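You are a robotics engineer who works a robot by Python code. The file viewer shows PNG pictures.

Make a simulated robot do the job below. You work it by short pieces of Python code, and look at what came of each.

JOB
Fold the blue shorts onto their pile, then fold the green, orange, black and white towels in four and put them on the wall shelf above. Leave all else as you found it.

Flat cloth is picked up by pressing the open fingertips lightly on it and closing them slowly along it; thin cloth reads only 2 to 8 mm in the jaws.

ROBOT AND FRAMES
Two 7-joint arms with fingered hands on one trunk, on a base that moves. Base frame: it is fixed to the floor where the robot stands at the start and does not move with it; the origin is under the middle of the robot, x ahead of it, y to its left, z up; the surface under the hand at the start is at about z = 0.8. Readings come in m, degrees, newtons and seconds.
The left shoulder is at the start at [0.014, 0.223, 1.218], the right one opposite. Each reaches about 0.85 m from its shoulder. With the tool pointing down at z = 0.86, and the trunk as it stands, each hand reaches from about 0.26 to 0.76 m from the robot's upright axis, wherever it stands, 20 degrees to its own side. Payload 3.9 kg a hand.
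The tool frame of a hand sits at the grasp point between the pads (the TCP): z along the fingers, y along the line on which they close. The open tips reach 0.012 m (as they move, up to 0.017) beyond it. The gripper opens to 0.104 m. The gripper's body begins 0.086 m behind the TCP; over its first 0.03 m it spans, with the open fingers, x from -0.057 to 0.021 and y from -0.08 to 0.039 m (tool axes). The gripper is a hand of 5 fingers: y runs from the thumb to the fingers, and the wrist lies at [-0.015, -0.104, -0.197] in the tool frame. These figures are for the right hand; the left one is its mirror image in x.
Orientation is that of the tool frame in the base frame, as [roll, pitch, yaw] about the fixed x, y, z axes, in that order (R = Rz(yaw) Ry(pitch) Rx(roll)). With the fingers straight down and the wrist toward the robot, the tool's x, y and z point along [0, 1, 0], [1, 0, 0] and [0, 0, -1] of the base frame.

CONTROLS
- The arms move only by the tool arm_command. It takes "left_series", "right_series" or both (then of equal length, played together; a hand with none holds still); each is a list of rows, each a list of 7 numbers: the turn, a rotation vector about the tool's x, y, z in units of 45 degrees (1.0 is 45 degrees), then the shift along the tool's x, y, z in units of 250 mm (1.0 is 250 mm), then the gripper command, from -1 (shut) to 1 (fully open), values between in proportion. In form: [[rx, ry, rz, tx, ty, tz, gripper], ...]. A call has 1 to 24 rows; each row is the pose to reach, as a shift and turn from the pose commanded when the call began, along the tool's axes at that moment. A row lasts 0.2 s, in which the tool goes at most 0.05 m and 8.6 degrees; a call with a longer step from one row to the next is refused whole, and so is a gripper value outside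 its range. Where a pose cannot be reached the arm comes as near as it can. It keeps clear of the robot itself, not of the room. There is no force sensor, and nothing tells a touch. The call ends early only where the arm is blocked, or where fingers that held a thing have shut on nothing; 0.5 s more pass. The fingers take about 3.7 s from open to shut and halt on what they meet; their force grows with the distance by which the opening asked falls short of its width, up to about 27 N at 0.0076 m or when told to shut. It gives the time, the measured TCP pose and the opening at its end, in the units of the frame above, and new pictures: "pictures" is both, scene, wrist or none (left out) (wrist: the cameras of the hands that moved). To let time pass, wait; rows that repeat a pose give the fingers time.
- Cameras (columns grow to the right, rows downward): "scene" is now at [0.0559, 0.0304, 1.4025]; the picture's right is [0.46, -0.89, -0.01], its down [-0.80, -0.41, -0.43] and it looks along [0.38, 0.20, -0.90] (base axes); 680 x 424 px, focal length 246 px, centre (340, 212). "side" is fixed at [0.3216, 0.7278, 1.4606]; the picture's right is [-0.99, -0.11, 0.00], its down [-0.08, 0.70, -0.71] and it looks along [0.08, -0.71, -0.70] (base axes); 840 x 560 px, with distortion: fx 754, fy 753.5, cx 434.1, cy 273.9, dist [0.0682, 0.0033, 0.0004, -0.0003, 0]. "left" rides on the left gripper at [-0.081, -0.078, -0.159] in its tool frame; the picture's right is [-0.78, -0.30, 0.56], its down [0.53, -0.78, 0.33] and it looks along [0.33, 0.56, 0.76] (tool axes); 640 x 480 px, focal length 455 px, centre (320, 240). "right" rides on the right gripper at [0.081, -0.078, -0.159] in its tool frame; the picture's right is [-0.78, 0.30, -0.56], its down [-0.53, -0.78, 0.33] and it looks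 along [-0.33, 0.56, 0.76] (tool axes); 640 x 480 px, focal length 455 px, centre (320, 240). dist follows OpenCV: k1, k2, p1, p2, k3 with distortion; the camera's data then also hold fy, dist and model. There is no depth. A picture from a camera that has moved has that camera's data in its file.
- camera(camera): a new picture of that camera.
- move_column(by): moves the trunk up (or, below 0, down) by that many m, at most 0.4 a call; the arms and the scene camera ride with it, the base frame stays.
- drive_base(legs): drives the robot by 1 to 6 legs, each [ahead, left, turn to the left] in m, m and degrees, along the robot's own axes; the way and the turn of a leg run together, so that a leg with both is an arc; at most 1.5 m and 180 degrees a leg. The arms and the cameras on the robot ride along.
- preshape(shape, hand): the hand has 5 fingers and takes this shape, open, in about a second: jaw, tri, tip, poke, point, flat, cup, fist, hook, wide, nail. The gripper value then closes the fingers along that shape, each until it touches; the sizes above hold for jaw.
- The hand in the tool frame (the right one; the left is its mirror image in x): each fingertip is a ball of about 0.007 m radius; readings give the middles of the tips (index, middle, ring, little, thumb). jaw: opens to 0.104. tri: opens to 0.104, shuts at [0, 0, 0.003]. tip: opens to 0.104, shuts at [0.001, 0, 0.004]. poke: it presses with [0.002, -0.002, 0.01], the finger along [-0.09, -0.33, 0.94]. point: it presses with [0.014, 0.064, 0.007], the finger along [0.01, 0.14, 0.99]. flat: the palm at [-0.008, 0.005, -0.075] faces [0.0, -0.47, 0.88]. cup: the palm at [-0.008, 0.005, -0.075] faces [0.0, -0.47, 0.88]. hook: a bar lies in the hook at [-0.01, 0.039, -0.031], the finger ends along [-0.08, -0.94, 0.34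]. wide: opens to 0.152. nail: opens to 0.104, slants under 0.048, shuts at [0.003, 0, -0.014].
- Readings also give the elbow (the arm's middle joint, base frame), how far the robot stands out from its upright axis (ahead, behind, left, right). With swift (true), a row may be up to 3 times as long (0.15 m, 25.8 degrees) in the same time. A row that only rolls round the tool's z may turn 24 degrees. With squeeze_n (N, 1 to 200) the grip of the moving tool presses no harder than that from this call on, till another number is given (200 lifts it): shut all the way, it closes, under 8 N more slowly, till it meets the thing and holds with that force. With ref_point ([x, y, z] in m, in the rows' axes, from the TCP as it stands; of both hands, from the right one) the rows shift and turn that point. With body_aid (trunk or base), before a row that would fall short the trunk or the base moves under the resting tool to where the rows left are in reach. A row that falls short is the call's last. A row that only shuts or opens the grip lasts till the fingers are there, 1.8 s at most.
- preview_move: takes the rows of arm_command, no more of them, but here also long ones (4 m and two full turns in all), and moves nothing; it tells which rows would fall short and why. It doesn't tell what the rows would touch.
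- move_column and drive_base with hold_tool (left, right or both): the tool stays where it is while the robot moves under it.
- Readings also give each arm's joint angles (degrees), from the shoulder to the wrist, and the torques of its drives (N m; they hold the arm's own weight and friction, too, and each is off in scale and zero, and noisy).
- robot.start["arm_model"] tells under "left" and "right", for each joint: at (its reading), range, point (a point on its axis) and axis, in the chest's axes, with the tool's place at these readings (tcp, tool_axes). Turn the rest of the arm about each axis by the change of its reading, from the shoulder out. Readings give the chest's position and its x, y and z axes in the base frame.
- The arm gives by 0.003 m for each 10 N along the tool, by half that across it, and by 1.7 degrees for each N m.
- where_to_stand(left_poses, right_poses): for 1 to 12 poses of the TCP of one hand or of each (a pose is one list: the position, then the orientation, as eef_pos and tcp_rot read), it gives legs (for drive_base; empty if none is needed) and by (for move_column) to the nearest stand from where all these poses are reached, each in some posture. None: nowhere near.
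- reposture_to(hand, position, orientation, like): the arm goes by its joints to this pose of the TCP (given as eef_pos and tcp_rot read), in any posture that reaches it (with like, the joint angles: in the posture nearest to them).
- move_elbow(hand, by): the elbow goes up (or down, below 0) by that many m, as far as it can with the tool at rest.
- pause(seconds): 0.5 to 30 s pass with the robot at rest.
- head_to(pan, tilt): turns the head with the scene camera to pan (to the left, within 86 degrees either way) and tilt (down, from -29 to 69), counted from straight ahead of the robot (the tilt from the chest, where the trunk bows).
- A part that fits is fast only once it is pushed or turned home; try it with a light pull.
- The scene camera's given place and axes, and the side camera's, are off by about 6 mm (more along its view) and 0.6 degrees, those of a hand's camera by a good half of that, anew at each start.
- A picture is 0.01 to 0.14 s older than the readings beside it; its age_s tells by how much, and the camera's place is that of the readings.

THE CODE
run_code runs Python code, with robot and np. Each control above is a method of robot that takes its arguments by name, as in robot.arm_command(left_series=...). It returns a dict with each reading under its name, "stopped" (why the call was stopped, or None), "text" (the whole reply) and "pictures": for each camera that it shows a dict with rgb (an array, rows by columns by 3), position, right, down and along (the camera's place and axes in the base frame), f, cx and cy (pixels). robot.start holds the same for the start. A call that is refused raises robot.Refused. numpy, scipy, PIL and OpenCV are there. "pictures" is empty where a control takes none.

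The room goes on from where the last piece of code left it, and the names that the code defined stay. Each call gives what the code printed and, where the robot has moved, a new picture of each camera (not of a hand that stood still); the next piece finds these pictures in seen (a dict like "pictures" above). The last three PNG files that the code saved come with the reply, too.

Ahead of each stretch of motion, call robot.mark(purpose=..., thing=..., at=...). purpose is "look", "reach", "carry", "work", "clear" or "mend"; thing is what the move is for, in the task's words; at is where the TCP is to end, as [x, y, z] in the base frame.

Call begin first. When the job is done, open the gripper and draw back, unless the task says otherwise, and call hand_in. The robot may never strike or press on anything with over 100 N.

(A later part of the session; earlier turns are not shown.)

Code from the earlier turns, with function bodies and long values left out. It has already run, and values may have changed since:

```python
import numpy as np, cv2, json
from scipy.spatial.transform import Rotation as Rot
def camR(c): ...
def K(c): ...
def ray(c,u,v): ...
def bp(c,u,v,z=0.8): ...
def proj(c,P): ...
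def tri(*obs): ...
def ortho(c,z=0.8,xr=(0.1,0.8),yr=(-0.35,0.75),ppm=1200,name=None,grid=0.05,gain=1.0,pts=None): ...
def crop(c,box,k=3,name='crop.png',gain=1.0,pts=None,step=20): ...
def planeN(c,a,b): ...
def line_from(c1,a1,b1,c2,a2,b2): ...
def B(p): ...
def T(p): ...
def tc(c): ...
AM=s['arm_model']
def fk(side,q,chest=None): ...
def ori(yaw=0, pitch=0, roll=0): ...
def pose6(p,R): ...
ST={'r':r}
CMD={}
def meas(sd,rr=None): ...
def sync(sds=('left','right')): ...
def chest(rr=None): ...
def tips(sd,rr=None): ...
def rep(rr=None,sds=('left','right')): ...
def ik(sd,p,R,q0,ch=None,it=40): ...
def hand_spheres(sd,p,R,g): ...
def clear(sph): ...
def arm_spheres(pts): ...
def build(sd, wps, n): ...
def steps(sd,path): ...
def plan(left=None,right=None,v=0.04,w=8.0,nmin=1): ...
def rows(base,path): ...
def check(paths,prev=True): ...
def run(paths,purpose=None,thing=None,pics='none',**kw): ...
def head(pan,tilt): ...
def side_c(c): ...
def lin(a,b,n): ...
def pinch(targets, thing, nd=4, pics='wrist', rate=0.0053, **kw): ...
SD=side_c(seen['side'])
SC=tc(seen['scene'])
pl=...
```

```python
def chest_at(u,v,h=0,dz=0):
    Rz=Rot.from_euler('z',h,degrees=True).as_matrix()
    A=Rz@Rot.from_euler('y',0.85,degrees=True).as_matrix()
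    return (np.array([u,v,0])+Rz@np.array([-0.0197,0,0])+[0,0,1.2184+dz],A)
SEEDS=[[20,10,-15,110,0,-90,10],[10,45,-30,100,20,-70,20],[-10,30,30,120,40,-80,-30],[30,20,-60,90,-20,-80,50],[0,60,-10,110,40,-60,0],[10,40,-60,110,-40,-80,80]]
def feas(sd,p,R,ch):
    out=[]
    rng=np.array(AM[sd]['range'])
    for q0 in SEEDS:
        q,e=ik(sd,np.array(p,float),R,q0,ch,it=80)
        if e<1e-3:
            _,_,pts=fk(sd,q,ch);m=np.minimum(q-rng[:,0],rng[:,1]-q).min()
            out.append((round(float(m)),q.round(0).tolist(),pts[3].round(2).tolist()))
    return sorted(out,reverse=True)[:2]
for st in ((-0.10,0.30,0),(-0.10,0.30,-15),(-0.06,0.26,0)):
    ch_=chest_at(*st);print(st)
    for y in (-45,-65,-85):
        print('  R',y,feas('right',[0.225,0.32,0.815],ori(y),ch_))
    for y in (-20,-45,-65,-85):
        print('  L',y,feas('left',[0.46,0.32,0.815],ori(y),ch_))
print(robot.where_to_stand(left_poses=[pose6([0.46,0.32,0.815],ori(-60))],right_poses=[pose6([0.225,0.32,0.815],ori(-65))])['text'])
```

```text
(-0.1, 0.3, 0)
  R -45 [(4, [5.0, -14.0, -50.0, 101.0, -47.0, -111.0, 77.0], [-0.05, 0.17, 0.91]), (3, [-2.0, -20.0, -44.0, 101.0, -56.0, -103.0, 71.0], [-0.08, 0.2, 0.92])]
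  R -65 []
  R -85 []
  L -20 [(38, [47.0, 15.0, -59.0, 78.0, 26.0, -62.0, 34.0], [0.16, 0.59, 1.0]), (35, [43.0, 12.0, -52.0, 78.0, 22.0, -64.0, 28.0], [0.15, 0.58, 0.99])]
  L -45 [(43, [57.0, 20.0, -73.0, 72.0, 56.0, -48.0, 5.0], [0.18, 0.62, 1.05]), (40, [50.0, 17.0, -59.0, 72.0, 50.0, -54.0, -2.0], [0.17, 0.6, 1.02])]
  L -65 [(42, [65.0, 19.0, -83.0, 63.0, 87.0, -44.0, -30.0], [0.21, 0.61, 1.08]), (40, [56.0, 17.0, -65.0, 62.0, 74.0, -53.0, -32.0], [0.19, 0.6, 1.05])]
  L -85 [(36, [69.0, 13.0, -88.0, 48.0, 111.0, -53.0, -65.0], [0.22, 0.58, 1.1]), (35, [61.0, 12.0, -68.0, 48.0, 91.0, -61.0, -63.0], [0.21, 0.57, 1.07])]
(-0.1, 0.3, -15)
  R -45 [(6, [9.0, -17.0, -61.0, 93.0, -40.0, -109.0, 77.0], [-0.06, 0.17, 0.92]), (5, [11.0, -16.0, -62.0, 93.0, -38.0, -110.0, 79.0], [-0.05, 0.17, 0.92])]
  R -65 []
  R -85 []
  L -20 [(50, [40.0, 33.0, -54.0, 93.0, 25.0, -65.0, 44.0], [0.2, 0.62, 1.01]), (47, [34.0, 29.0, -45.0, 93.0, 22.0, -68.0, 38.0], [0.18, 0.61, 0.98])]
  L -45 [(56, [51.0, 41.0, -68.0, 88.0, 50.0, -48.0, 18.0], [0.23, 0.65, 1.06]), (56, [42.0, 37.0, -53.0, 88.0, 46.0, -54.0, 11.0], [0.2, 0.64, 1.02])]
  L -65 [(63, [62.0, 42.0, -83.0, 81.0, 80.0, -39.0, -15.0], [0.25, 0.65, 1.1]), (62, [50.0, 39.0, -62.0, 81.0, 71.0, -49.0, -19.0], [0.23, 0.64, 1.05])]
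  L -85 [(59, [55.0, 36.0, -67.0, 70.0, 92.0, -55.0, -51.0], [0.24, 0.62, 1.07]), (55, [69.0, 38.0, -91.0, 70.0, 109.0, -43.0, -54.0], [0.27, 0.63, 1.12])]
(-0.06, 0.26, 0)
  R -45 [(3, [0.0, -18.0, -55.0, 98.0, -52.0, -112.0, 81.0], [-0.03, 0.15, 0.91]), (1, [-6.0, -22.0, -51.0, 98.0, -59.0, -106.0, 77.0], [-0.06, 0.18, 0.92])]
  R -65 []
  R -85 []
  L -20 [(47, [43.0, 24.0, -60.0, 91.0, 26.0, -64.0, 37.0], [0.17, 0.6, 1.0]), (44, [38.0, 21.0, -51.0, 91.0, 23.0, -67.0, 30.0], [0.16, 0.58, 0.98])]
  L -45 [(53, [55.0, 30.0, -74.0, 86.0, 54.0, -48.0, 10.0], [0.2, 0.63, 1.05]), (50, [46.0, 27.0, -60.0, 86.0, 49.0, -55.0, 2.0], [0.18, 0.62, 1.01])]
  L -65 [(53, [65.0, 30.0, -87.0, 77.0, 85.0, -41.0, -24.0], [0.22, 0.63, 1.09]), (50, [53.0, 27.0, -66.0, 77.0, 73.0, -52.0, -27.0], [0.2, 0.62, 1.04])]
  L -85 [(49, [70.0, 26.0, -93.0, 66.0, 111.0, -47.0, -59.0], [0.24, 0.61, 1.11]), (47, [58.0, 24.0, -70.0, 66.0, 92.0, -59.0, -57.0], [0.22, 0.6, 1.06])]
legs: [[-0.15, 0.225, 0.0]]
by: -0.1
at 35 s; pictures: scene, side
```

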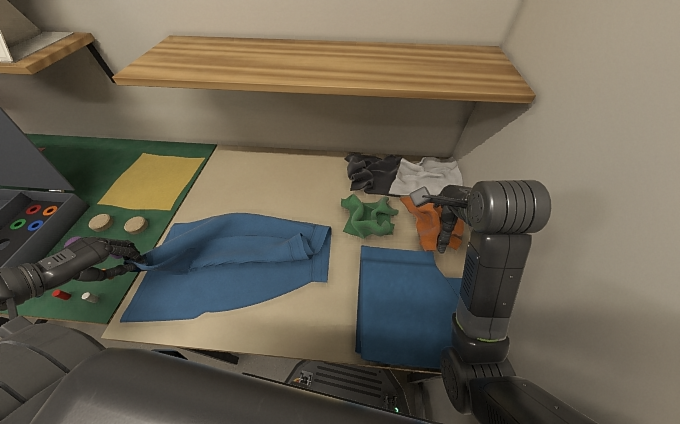

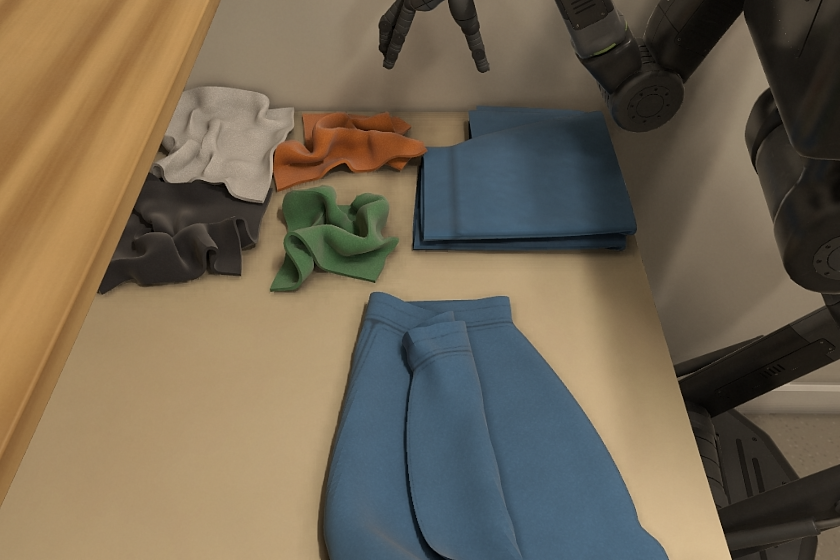

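```python
for st in ((-0.06,0.17,0),(-0.04,0.20,0)):
    ch_=chest_at(*st);print(st)
    for y in (60,75,90):
        print('  R',y,feas('right',[0.46,0.32,0.815],ori(y),ch_))
    for y in (0,20,40):
        print('  L',y,feas('left',[0.225,0.32,0.815],ori(y),ch_))
    print('  L hem',feas('left',[0.222,0.487,0.825],ori(-30,15),ch_))
    print('  R waist',feas('right',[0.33,0.09,0.825],ori(10,15),ch_))
for st in ((-0.22,0.03,0),(-0.20,0.08,0),(-0.16,0.12,-10)):
    ch_=chest_at(*st);print(st)
    for p,pt in (([0.40,0,1.10],35),([0.17,0,0.865],25)):
        print('  R',feas('right',np.array(p)+[0,-0.285,0],ori(-15,pt),ch_))
        print('  L',feas('left',np.array(p)+[0,-0.045,0],ori(0,pt)@ori(0).T@ori(-60),ch_))
```

```text
(-0.06, 0.17, 0)
  R 60 [(20, [59.0, -3.0, -74.0, 56.0, 57.0, -48.0, -6.0], [0.24, -0.02, 1.05]), (18, [54.0, -5.0, -64.0, 56.0, 50.0, -53.0, -10.0], [0.22, -0.01, 1.03])]
  R 75 [(18, [63.0, -5.0, -79.0, 47.0, 80.0, -47.0, -32.0], [0.25, -0.01, 1.07]), (16, [58.0, -7.0, -66.0, 47.0, 68.0, -53.0, -35.0], [0.23, 0.0, 1.05])]
  R 90 [(12, [67.0, -11.0, -82.0, 31.0, 99.0, -54.0, -61.0], [0.25, 0.03, 1.09]), (11, [62.0, -12.0, -66.0, 32.0, 83.0, -59.0, -61.0], [0.24, 0.03, 1.07])]
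  L 0 [(7, [9.0, 45.0, -57.0, 137.0, -4.0, -85.0, 67.0], [0.0, 0.61, 0.98]), (7, [3.0, 42.0, -51.0, 137.0, -5.0, -85.0, 62.0], [-0.02, 0.6, 0.97])]
  L 20 [(9, [4.0, 33.0, -52.0, 135.0, -14.0, -101.0, 75.0], [-0.01, 0.56, 0.94]), (9, [1.0, 31.0, -49.0, 135.0, -16.0, -100.0, 71.0], [-0.03, 0.55, 0.93])]
  L 40 [(13, [-18.0, -3.0, -28.0, 131.0, -43.0, -94.0, 53.0], [-0.13, 0.37, 0.9]), (11, [-10.0, 10.0, -36.0, 131.0, -36.0, -104.0, 65.0], [-0.09, 0.44, 0.9])]
  L hem [(19, [1.0, 94.0, -60.0, 125.0, -64.0, -19.0, 128.0], [-0.03, 0.72, 1.22]), (19, [-10.0, 94.0, -50.0, 125.0, -65.0, -20.0, 129.0], [-0.03, 0.72, 1.22])]
  R waist [(21, [20.0, 35.0, -62.0, 123.0, -11.0, -72.0, 62.0], [0.06, -0.23, 0.96]), (21, [16.0, 33.0, -57.0, 123.0, -12.0, -71.0, 58.0], [0.04, -0.22, 0.95])]
(-0.04, 0.2, 0)
  R 60 [(28, [57.0, 5.0, -76.0, 68.0, 55.0, -50.0, -0.0], [0.25, -0.03, 1.04]), (25, [51.0, 2.0, -65.0, 68.0, 48.0, -55.0, -6.0], [0.24, -0.02, 1.01])]
  R 75 [(27, [63.0, 4.0, -82.0, 60.0, 78.0, -47.0, -25.0], [0.27, -0.02, 1.07]), (25, [56.0, 2.0, -68.0, 60.0, 66.0, -54.0, -28.0], [0.25, -0.01, 1.04])]
  R 90 [(23, [67.0, -0.0, -86.0, 50.0, 98.0, -51.0, -52.0], [0.28, -0.0, 1.09]), (21, [59.0, -2.0, -70.0, 50.0, 81.0, -59.0, -52.0], [0.26, 0.0, 1.05])]
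  L 0 [(6, [7.0, 39.0, -60.0, 138.0, -10.0, -91.0, 66.0], [0.02, 0.61, 0.95]), (6, [3.0, 37.0, -56.0, 138.0, -11.0, -90.0, 62.0], [-0.0, 0.6, 0.95])]
  L 20 [(9, [2.0, 28.0, -57.0, 135.0, -21.0, -104.0, 74.0], [-0.0, 0.56, 0.92]), (9, [0.0, 26.0, -55.0, 135.0, -22.0, -103.0, 72.0], [-0.01, 0.55, 0.92])]
  L 40 [(14, [-20.0, -4.0, -34.0, 130.0, -49.0, -95.0, 56.0], [-0.12, 0.39, 0.91]), (10, [-12.0, 6.0, -42.0, 130.0, -42.0, -105.0, 66.0], [-0.08, 0.45, 0.9])]
  L hem [(14, [-33.0, 9.0, 30.0, 130.0, 62.0, -66.0, -50.0], [-0.19, 0.48, 0.94]), (14, [-48.0, 39.0, 17.0, 130.0, 62.0, -35.0, -30.0], [-0.2, 0.63, 1.04])]
  R waist [(17, [17.0, 42.0, -62.0, 127.0, -12.0, -69.0, 65.0], [0.06, -0.23, 0.98]), (17, [12.0, 39.0, -56.0, 127.0, -12.0, -69.0, 60.0], [0.04, -0.22, 0.96])]
(-0.22, 0.03, 0)
  R [(37, [50.0, 46.0, -38.0, 107.0, 10.0, -71.0, 54.0], [-0.01, -0.42, 1.08]), (37, [46.0, 42.0, -31.0, 107.0, 8.0, -72.0, 48.0], [-0.01, -0.4, 1.06])]
  L [(35, [75.0, 12.0, -63.0, 83.0, 41.0, -56.0, -3.0], [0.11, 0.3, 1.14]), (32, [71.0, 9.0, -57.0, 83.0, 38.0, -59.0, -7.0], [0.11, 0.29, 1.12])]
  R [(13, [5.0, 67.0, -47.0, 131.0, -20.0, -68.0, 93.0], [-0.18, -0.49, 1.08]), (13, [-1.0, 65.0, -39.0, 131.0, -20.0, -67.0, 89.0], [-0.19, -0.48, 1.07])]
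  L [(29, [43.0, 21.0, -79.0, 115.0, 7.0, -63.0, 24.0], [0.01, 0.35, 0.99]), (29, [39.0, 20.0, -74.0, 115.0, 6.0, -63.0, 19.0], [-0.0, 0.35, 0.97])]
(-0.2, 0.08, 0)
  R [(35, [47.0, 56.0, -36.0, 109.0, 15.0, -65.0, 55.0], [-0.03, -0.41, 1.1]), (35, [42.0, 51.0, -27.0, 109.0, 14.0, -67.0, 49.0], [-0.03, -0.39, 1.07])]
  L [(27, [73.0, 4.0, -62.0, 82.0, 35.0, -60.0, 0.0], [0.14, 0.31, 1.13]), (25, [70.0, 2.0, -57.0, 82.0, 32.0, -62.0, -4.0], [0.13, 0.3, 1.11])]
  R [(13, [-1.0, 80.0, -46.0, 131.0, -24.0, -62.0, 106.0], [-0.17, -0.46, 1.14]), (13, [-10.0, 78.0, -36.0, 131.0, -23.0, -61.0, 103.0], [-0.18, -0.46, 1.14])]
  L [(33, [40.0, 12.0, -79.0, 111.0, 2.0, -67.0, 23.0], [0.03, 0.35, 0.97]), (33, [37.0, 11.0, -77.0, 111.0, 2.0, -68.0, 21.0], [0.02, 0.35, 0.96])]
(-0.16, 0.12, -10)
  R [(38, [52.0, 51.0, -40.0, 106.0, 19.0, -60.0, 50.0], [-0.05, -0.38, 1.09]), (38, [47.0, 46.0, -31.0, 106.0, 18.0, -62.0, 43.0], [-0.04, -0.36, 1.07])]
  L [(32, [68.0, 9.0, -58.0, 95.0, 25.0, -72.0, 8.0], [0.2, 0.32, 1.1]), (31, [66.0, 8.0, -54.0, 95.0, 23.0, -74.0, 5.0], [0.2, 0.31, 1.09])]
  R [(17, [5.0, 79.0, -48.0, 127.0, -23.0, -50.0, 101.0], [-0.22, -0.42, 1.14]), (17, [-6.0, 76.0, -36.0, 127.0, -21.0, -49.0, 96.0], [-0.23, -0.41, 1.13])]
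  L [(29, [33.0, 10.0, -77.0, 115.0, -8.0, -77.0, 27.0], [0.08, 0.34, 0.94]), (29, [32.0, 10.0, -76.0, 115.0, -8.0, -77.0, 27.0], [0.08, 0.34, 0.94])]
at 35 s; pictures: none, as the robot has not moved
```

```python
def base_pose():
    x,y,h=ST['r']['robot x, y, heading'];return T([x,y,0])[:2],h-6.7
def leg_to(u,v,h):
    p,h0=base_pose();d=np.array([u,v])-p;th=np.radians(h-h0);a=np.radians(h0)+th/2
    k=1 if abs(th)<1e-4 else (th/2)/np.sin(th/2)
    return [float(k*(np.cos(a)*d[0]+np.sin(a)*d[1])),float(k*(-np.sin(a)*d[0]+np.cos(a)*d[1])),float(h-h0)]
def drive(u,v,h,purpose,thing,hand='left',**kw):
    p,h0=base_pose();q=CMD[hand][0].copy()
    if kw.get('hold_tool') not in (hand,'both'):
        q=np.r_[u,v,0]+Rot.from_euler('z',h-h0,degrees=True).apply(q-np.r_[p,0])
    robot.mark(purpose=purpose,thing=thing,at=[float(x) for x in B(q).round(4)])
    rr=robot.drive_base(legs=[leg_to(u,v,h)],**kw);ST['r']=rr;sync();rep();return rr
print(leg_to(-0.05,0.19,0))
rr=drive(-0.05,0.19,0,'reach','blue shorts',hand='right',hold_tool='left')
```

```text
[-0.05605139408980579, 0.18496364892351852, 6.7]
t 39.8 stopped None base [-0.047   0.1854] 0.1 chest [-0.0719  0.1849  1.2184]
  left p [0.2693 0.4927 0.9065] err [0. 0. 0.] rot err 0.0 gap 0.008 elbow [-0.1485  0.544   0.944 ]
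    q [-25.7, 23.1, 30.0, 135.4, 59.5, -66.0, -26.1] tq [1.23, 8.64, 3.81, 6.18, 0.6, 1.36, 0.01]
  right p [0.3695 0.0502 0.9741] err [0. 0. 0.] rot err 0.0 gap 0.1037 elbow [ 0.1048 -0.0163  0.92  ]
    q [21.7, -3.0, -14.0, 128.9, -7.3, -113.7, 9.7] tq [9.39, -2.09, 0.16, 4.22, -0.25, 0.7, 0.04]
at 40 s; pictures: scene, right, left, side
```

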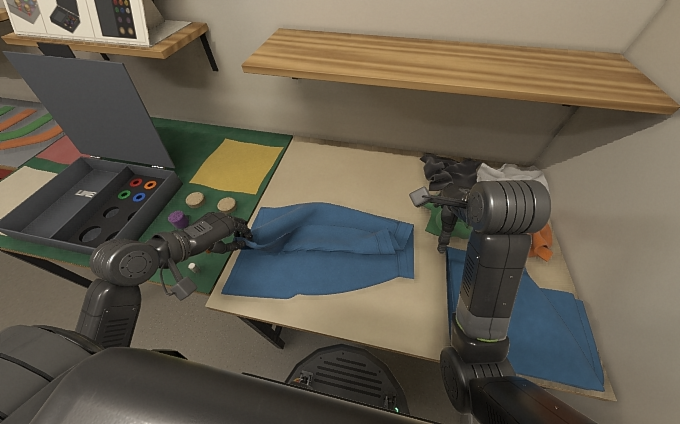

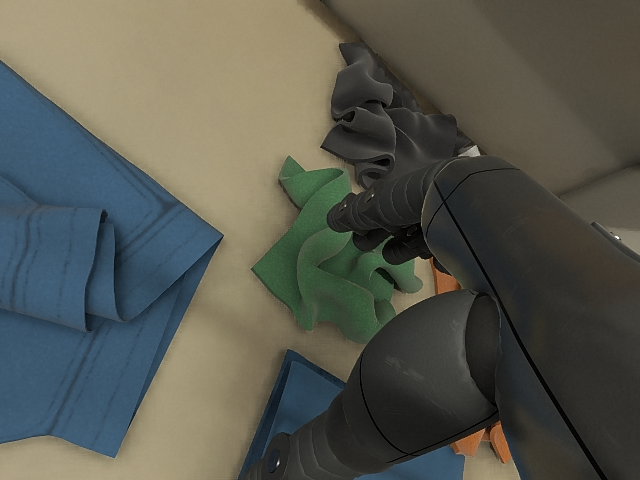

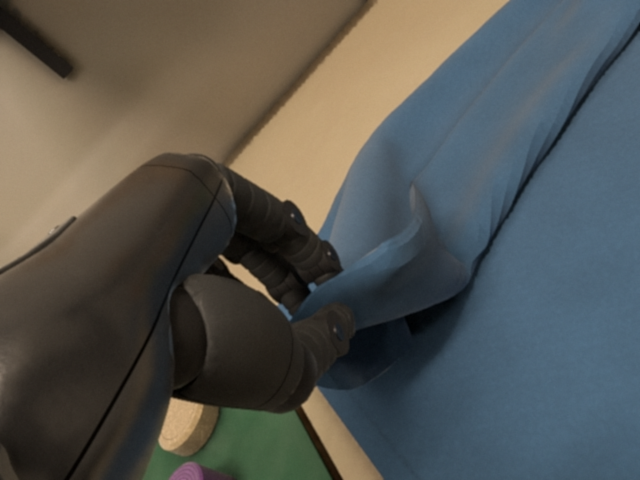

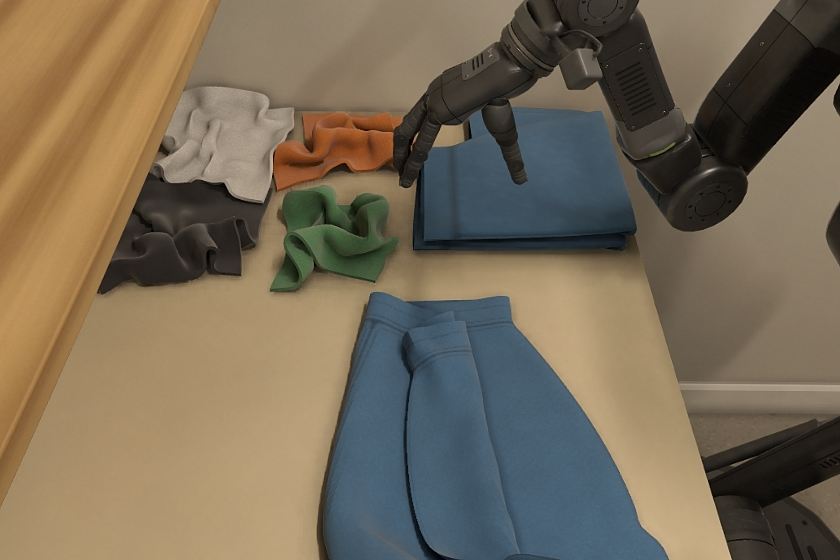

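```python
R1=tc(seen['right']);SD=side_c(seen['side'])
print('corner top',tri((R1,102,209),(SD,407,331)),'fold top',tri((R1,86,331),(SD,464,321)),'near corner',tri((R1,114,458),(SD,508,297)))
CMD['right']=(CMD['right'][0],CMD['right'][1],0.104)
pl=plan(right=[([0.39,0.125,0.925],ori(20),0.07),([0.405,0.166,0.862],ori(29),0.052)],v=0.04,nmin=10)
check(pl)
rr=run(pl,'reach','blue shorts',pics='wrist');rep(sds=['right'])
```

```text
corner top (array([0.4259, 0.1523, 0.8416]), [0.0003, 0.0003]) fold top (array([0.3616, 0.1186, 0.8185]), [0.0005, 0.0005]) near corner (array([0.3058, 0.0621, 0.7979]), [0.0004, 0.0004])
right 10 rows ikerr 0.0003 q [ 18.  -3. -24. 106.   7. -86.  -2.] elbow [ 0.082 -0.014  0.912] {'table': (0.061, 'elbow'), 'pile': (0.028, 'elbow')}
preview: every row is in reach
right fingertips at the last pose, as now bent (base frame): [[0.427, 0.25, 0.859], [0.438, 0.237, 0.858], [0.448, 0.223, 0.862], [0.455, 0.21, 0.881], [0.336, 0.177, 0.86]]
t 43.0 stopped None base [-0.047   0.1854] 0.1 chest [-0.0717  0.1852  1.2184]
  right p [0.4055 0.1653 0.8618] err [ 0.0005 -0.0007 -0.0002] rot err 0.2 gap 0.0515 elbow [ 0.1267 -0.0954  0.936 ]
    q [27.2, 12.2, -39.2, 106.1, 17.7, -82.0, 16.3] tq [11.23, -2.02, 3.54, 5.62, -0.2, 0.64, -0.1]
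at 43 s; pictures: scene, right, side
```

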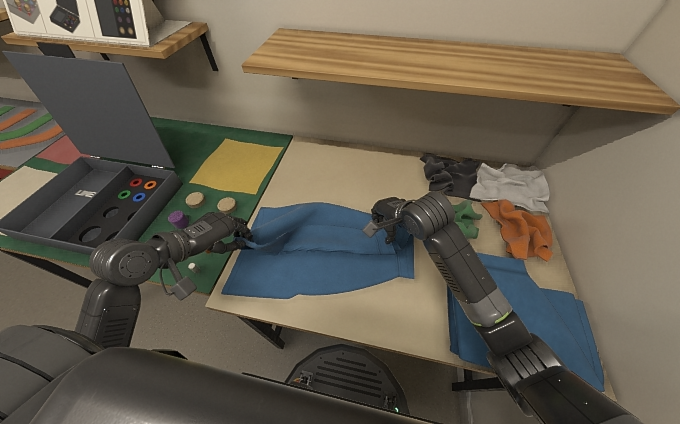

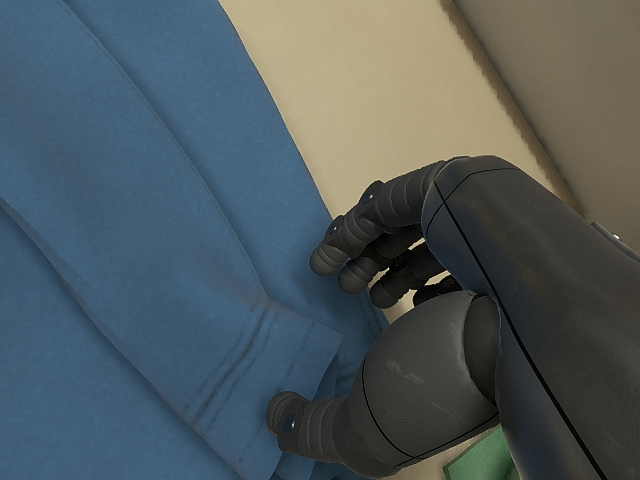

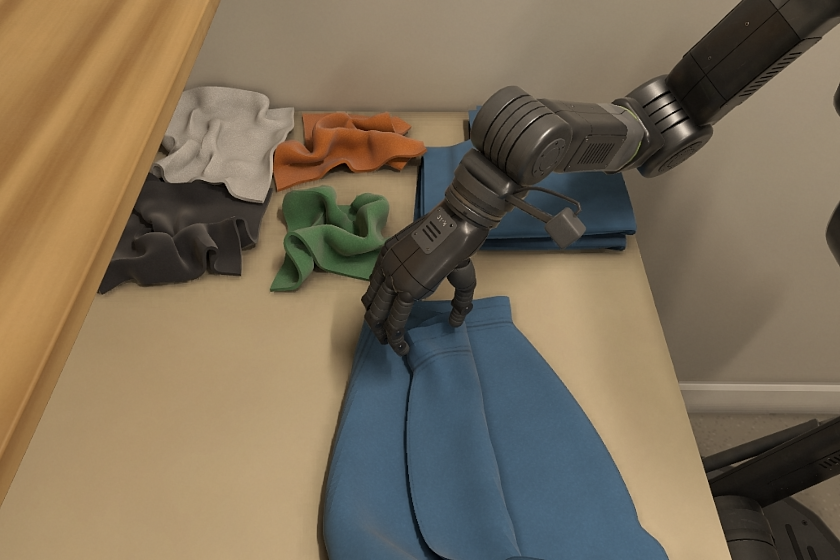

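```python
R2=tc(seen['right'])
print('corner top',tri((R1,102,209),(R2,341,336)),'notch',tri((R1,37,206),(R2,268,297)))
rr=pinch({'right':([0.408,0.167,0.8225],[0.402,0.164,0.8235])},'blue shorts');rep(sds=['right']);print(rr['right_fingertips'])
```

```text
corner top (array([0.4205, 0.1511, 0.8529]), [0.0004, 0.0004]) notch (array([0.41  , 0.183 , 0.8334]), [0.0004, 0.0004])
t 47.7 stopped None base [-0.047   0.1854] 0.1 chest [-0.0718  0.1853  1.2184]
  right p [0.4024 0.1634 0.8234] err [ 0.0004 -0.0006 -0.0001] rot err 0.2 gap 0.0069 elbow [ 0.1101 -0.0995  0.928 ]
    q [23.9, 13.0, -40.1, 102.9, 16.0, -75.6, 15.6] tq [10.55, -0.84, 3.19, 5.97, -0.24, 0.65, -0.05]
[[0.0019, 0.0141, 0.0041], [-0.0108, 0.0111, 0.0032], [-0.0271, 0.0069, 0.0012], [-0.043, 0.0077, -0.0123], [0.0012, -0.0024, -0.0002]]
at 48 s; pictures: scene, right, side
```

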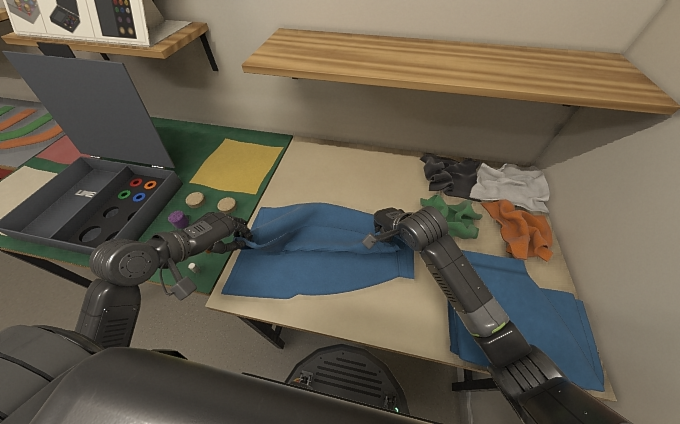

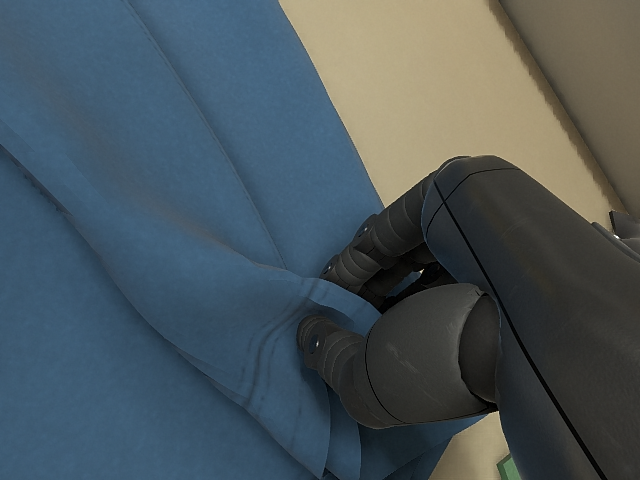

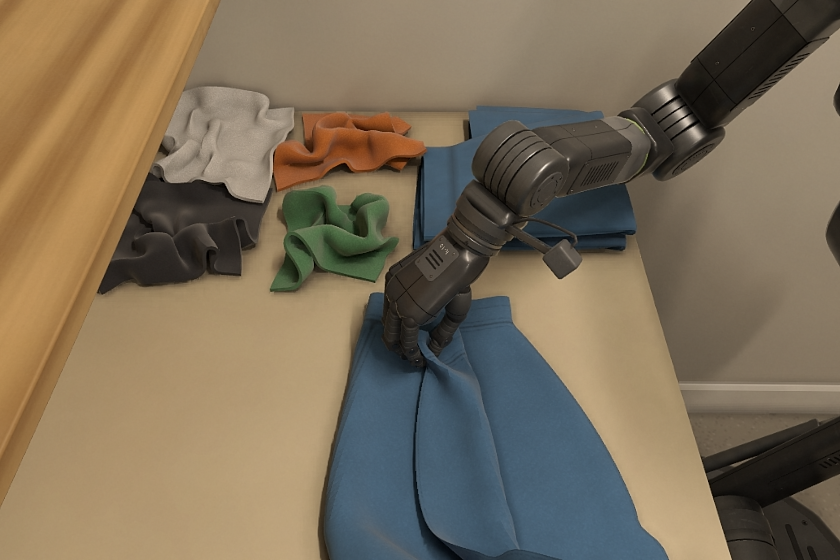

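```python
pl=plan(right=[([0.415,0.125,0.895],ori(20,6),0.0,0.3),([0.42,0.092,0.94],ori(10,12),0.0,0.55),([0.36,0.085,0.885],ori(6,18),0.0,1.0)],
        left=[([0.295,0.495,0.935],ori(-24,18),0.0,0.3),([0.32,0.495,0.96],ori(-24,20),0.0,0.55),([0.25,0.495,0.885],ori(-26,18),0.0,1.0)],v=0.02)
check(pl)
rr=run(pl,'work','blue shorts',pics='both');rep()
ortho(tc(rr['pictures']['scene']),z=0.805,xr=(0.1,0.65),yr=(-0.05,0.65),name='o2.png',ppm=1400)
```

```text
left 18 rows ikerr 0.0003 q [-30.  21.  31. 133.  64. -63. -34.] elbow [-0.174  0.536  0.951] {}
right 18 rows ikerr 0.0002 q [  6.  21. -35. 129. -11. -75.  37.] elbow [ 0.011 -0.143  0.911] {'table': (0.065, 'f'), 'pile': (0.033, 'elbow')}
hand-hand (np.float64(0.24559140638644059), 'f', 'cam')
preview: every row is in reach
left fingertips at the last pose, as now bent (base frame): [[0.202, 0.509, 0.885], [0.206, 0.527, 0.884], [0.207, 0.545, 0.886], [0.209, 0.56, 0.899], [0.189, 0.519, 0.885]]
right fingertips at the last pose, as now bent (base frame): [[0.362, 0.13, 0.886], [0.361, 0.117, 0.885], [0.36, 0.101, 0.886], [0.362, 0.085, 0.899], [0.346, 0.127, 0.885]]
t 52.0 stopped None base [-0.047   0.1854] 0.1 chest [-0.0726  0.1849  1.218 ]
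  left p [0.25   0.4939 0.8855] err [ 0.     -0.0011  0.0005] rot err 0.4 gap 0.0077 elbow [-0.1724  0.5378  0.952 ]
    q [-30.4, 21.7, 31.1, 133.5, 64.4, -63.0, -33.8] tq [-0.89, 9.09, 5.28, 5.49, -0.44, 1.29, -0.14]
  right p [0.3601 0.0857 0.8861] err [0.0001 0.0007 0.0011] rot err 0.2 gap 0.0069 elbow [ 0.0116 -0.1413  0.909 ]
    q [5.5, 20.2, -35.0, 129.2, -11.6, -74.9, 36.3] tq [6.98, 1.89, 4.01, 5.23, -1.62, 0.25, -0.14]
at 52 s; pictures: scene, right, left, side, o2.png
```

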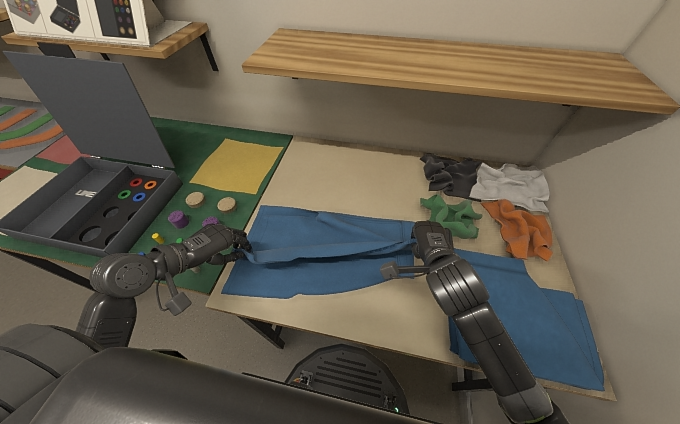

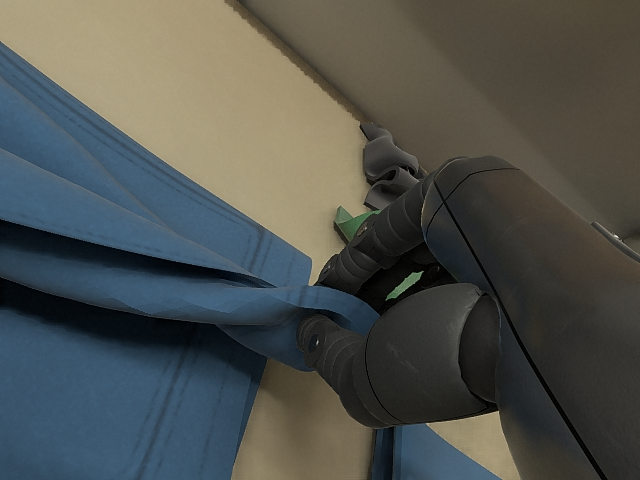

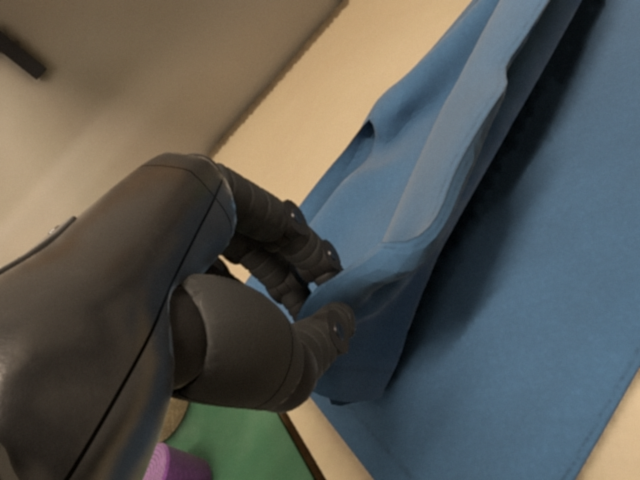

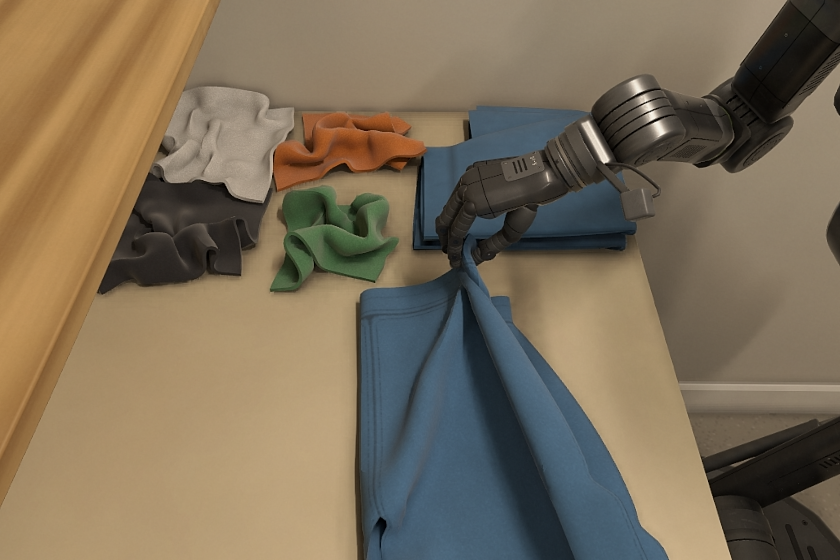

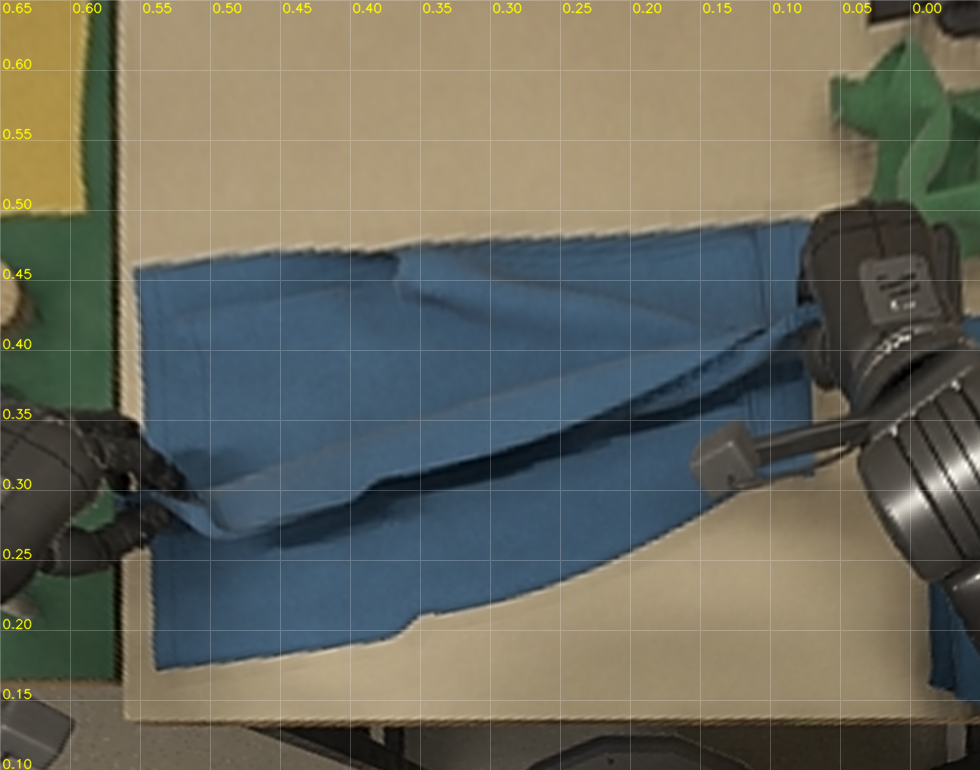

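```python
pl=plan(right=[([0.338,0.085,0.85],ori(8,22),0.0,0.55),([0.332,0.086,0.824],ori(8,24),0.0,1.0)],
        left=[([0.218,0.493,0.85],ori(-28,22),0.0,0.55),([0.213,0.493,0.824],ori(-28,24),0.0,1.0)],v=0.014)
check(pl)
rr=run(pl,'work','blue shorts',pics='both');rep()
ortho(tc(rr['pictures']['scene']),z=0.805,xr=(0.1,0.65),yr=(-0.05,0.65),name='o2.png',ppm=1400)
```

```text
left 7 rows ikerr 0.0002 q [-39.  14.  31. 125.  79. -53. -61.] elbow [-0.223  0.495  0.964] {'table': (0.049, 'th')}
right 7 rows ikerr 0.0002 q [ -7.  23. -37. 124. -25. -54.  45.] elbow [-0.058 -0.158  0.914] {'table': (0.049, 'th'), 'pile': (0.053, 'f')}
hand-hand (np.float64(0.28594172722322764), 'cam', 'cam')
preview: every row is in reach
left fingertips at the last pose, as now bent (base frame): [[0.165, 0.503, 0.826], [0.169, 0.521, 0.825], [0.17, 0.539, 0.825], [0.172, 0.554, 0.838], [0.153, 0.512, 0.825]]
right fingertips at the last pose, as now bent (base frame): [[0.334, 0.129, 0.826], [0.333, 0.115, 0.826], [0.333, 0.099, 0.826], [0.334, 0.083, 0.839], [0.319, 0.125, 0.824]]
t 54.4 stopped None base [-0.047   0.1854] 0.1 chest [-0.0735  0.1845  1.2179]
  left p [0.213  0.4916 0.8247] err [ 0.     -0.0014  0.0007] rot err 0.3 gap 0.0077 elbow [-0.221   0.4931  0.964 ]
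    q [-39.0, 13.4, 31.1, 124.8, 79.1, -53.3, -61.0] tq [-3.9, 5.87, 4.63, 6.58, 0.11, 1.25, -0.08]
  right p [0.3314 0.0861 0.8254] err [-0.0006  0.0001  0.0014] rot err 0.2 gap 0.0069 elbow [-0.0541 -0.1608  0.914 ]
    q [-6.7, 23.9, -37.1, 124.4, -24.9, -55.1, 44.9] tq [3.78, 1.84, 3.39, 6.29, -1.17, 0.18, -0.11]
at 54 s; pictures: scene, right, left, side, o2.png
```

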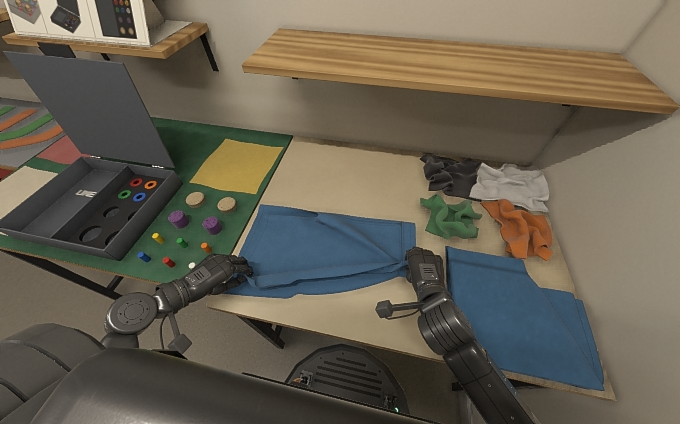

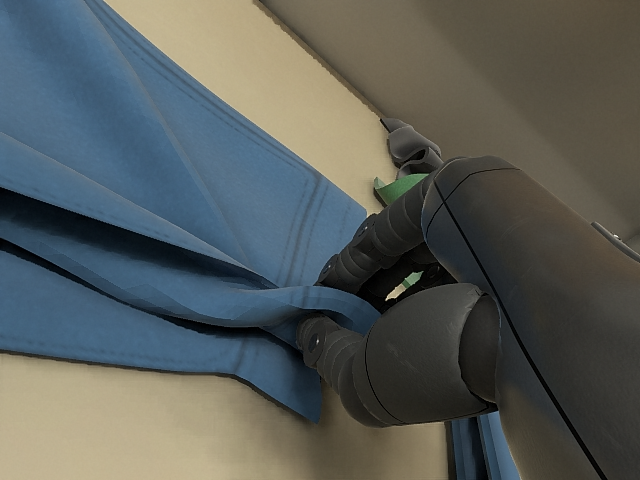

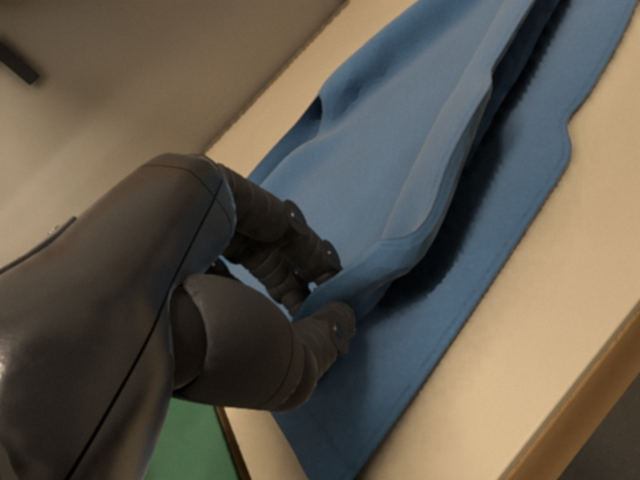

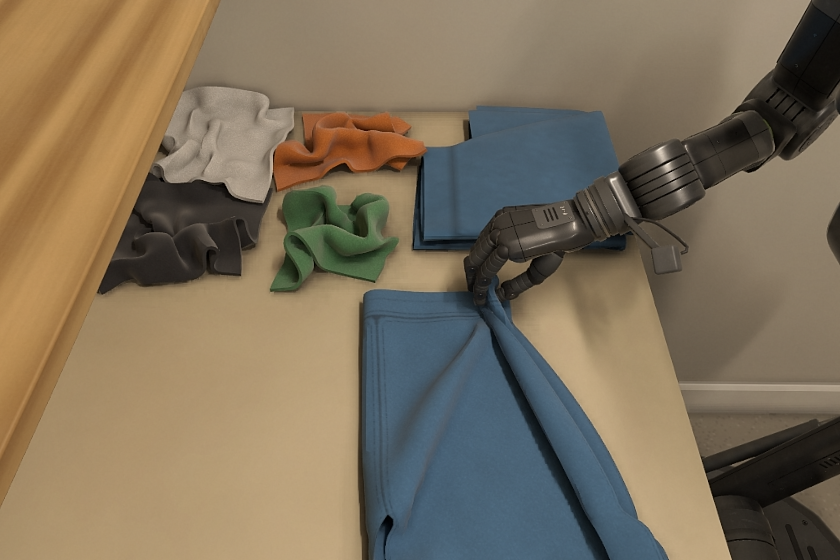

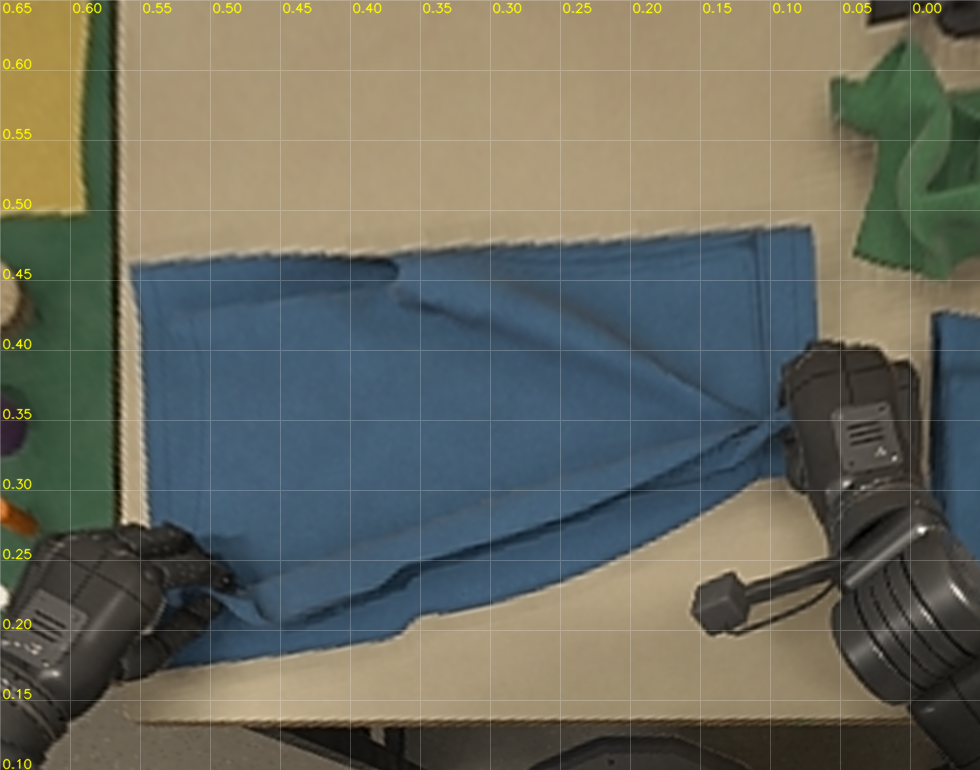

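```python
pl=plan(right=[([0.320,0.085,0.823],ori(8,12),0.028,0.4),([0.283,0.08,0.822],ori(8,6),0.04,0.75),([0.27,0.08,0.865],ori(10,6),0.05,1.0)],
        left=[([0.202,0.499,0.823],ori(-28,12),0.028,0.4),([0.158,0.518,0.822],ori(-28,6),0.04,0.75),([0.16,0.51,0.875],ori(-24,6),0.05,1.0)],v=0.02,nmin=14)
check(pl)
```

```text
left 14 rows ikerr 0.0003 q [-44.  19.  39. 142.  63. -69. -32.] elbow [-0.239  0.528  0.991] {'table': (0.049, 'th')}
right 14 rows ikerr 0.0002 q [ -1.  24. -37. 138.  -5. -86.  35.] elbow [-0.026 -0.162  0.914] {'table': (0.049, 'th'), 'pile': (0.052, 'f')}
hand-hand (np.float64(0.2888749308979931), 'cam', 'cam')
preview: every row is in reach
left fingertips at the last pose, as now bent (base frame): [[0.112, 0.514, 0.872], [0.114, 0.533, 0.872], [0.114, 0.55, 0.874], [0.119, 0.564, 0.887], [0.099, 0.523, 0.876]]
right fingertips at the last pose, as now bent (base frame): [[0.273, 0.117, 0.863], [0.273, 0.102, 0.863], [0.273, 0.086, 0.865], [0.278, 0.071, 0.878], [0.258, 0.111, 0.866]]
at 54 s; pictures: scene, side
```

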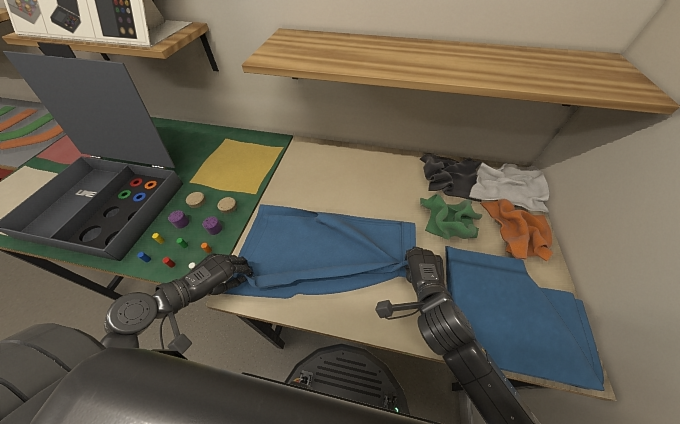

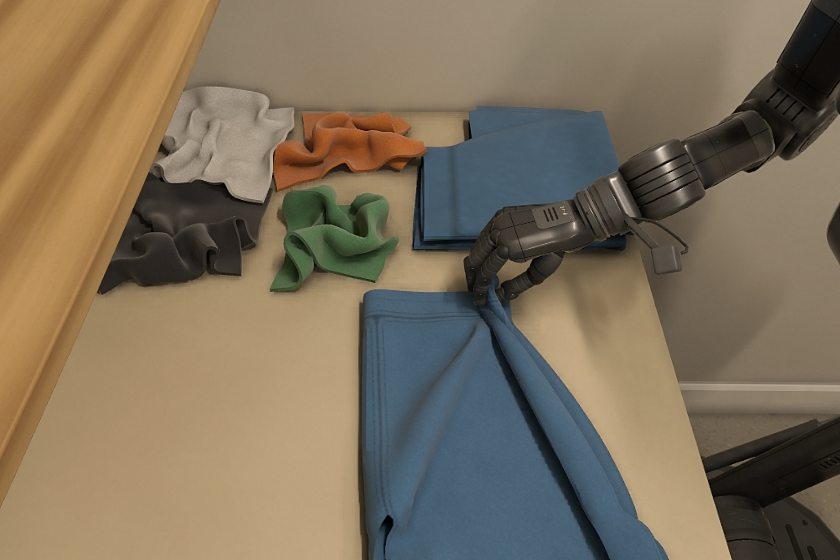

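```python
pl=plan(right=[([0.320,0.085,0.823],ori(8,12),0.028,0.4),([0.283,0.08,0.822],ori(8,6),0.04,0.75),([0.28,0.08,0.868],ori(14,6),0.05,1.0)],
        left=[([0.202,0.499,0.823],ori(-28,12),0.028,0.4),([0.160,0.518,0.822],ori(-28,6),0.04,0.75),([0.17,0.505,0.872],ori(-22,6),0.05,1.0)],v=0.02,nmin=15)
rr=run(pl,'clear','blue shorts',pics='both');rep()
ortho(tc(rr['pictures']['scene']),z=0.805,xr=(0.1,0.65),yr=(-0.05,0.65),name='o2.png',ppm=1400)
```

```text
t 58.6 stopped None base [-0.047   0.1854] 0.1 chest [-0.0733  0.1846  1.2186]
  left p [0.17   0.5056 0.872 ] err [-0.      0.0006  0.    ] rot err 0.5 gap 0.0491 elbow [-0.2285  0.5232  0.984 ]
    q [-42.3, 18.7, 36.7, 141.8, 58.8, -68.8, -29.1] tq [-4.13, 6.39, 3.44, 6.02, 0.64, 1.3, 0.01]
  right p [0.2803 0.0794 0.8678] err [ 0.0003 -0.0006 -0.0002] rot err 0.2 gap 0.0484 elbow [-0.0094 -0.1741  0.92  ]
    q [1.6, 26.4, -36.1, 137.5, 0.0, -83.9, 32.5] tq [5.13, 1.31, 2.42, 5.79, -0.59, 0.59, -0.01]
at 59 s; pictures: scene, right, left, side, o2.png
```

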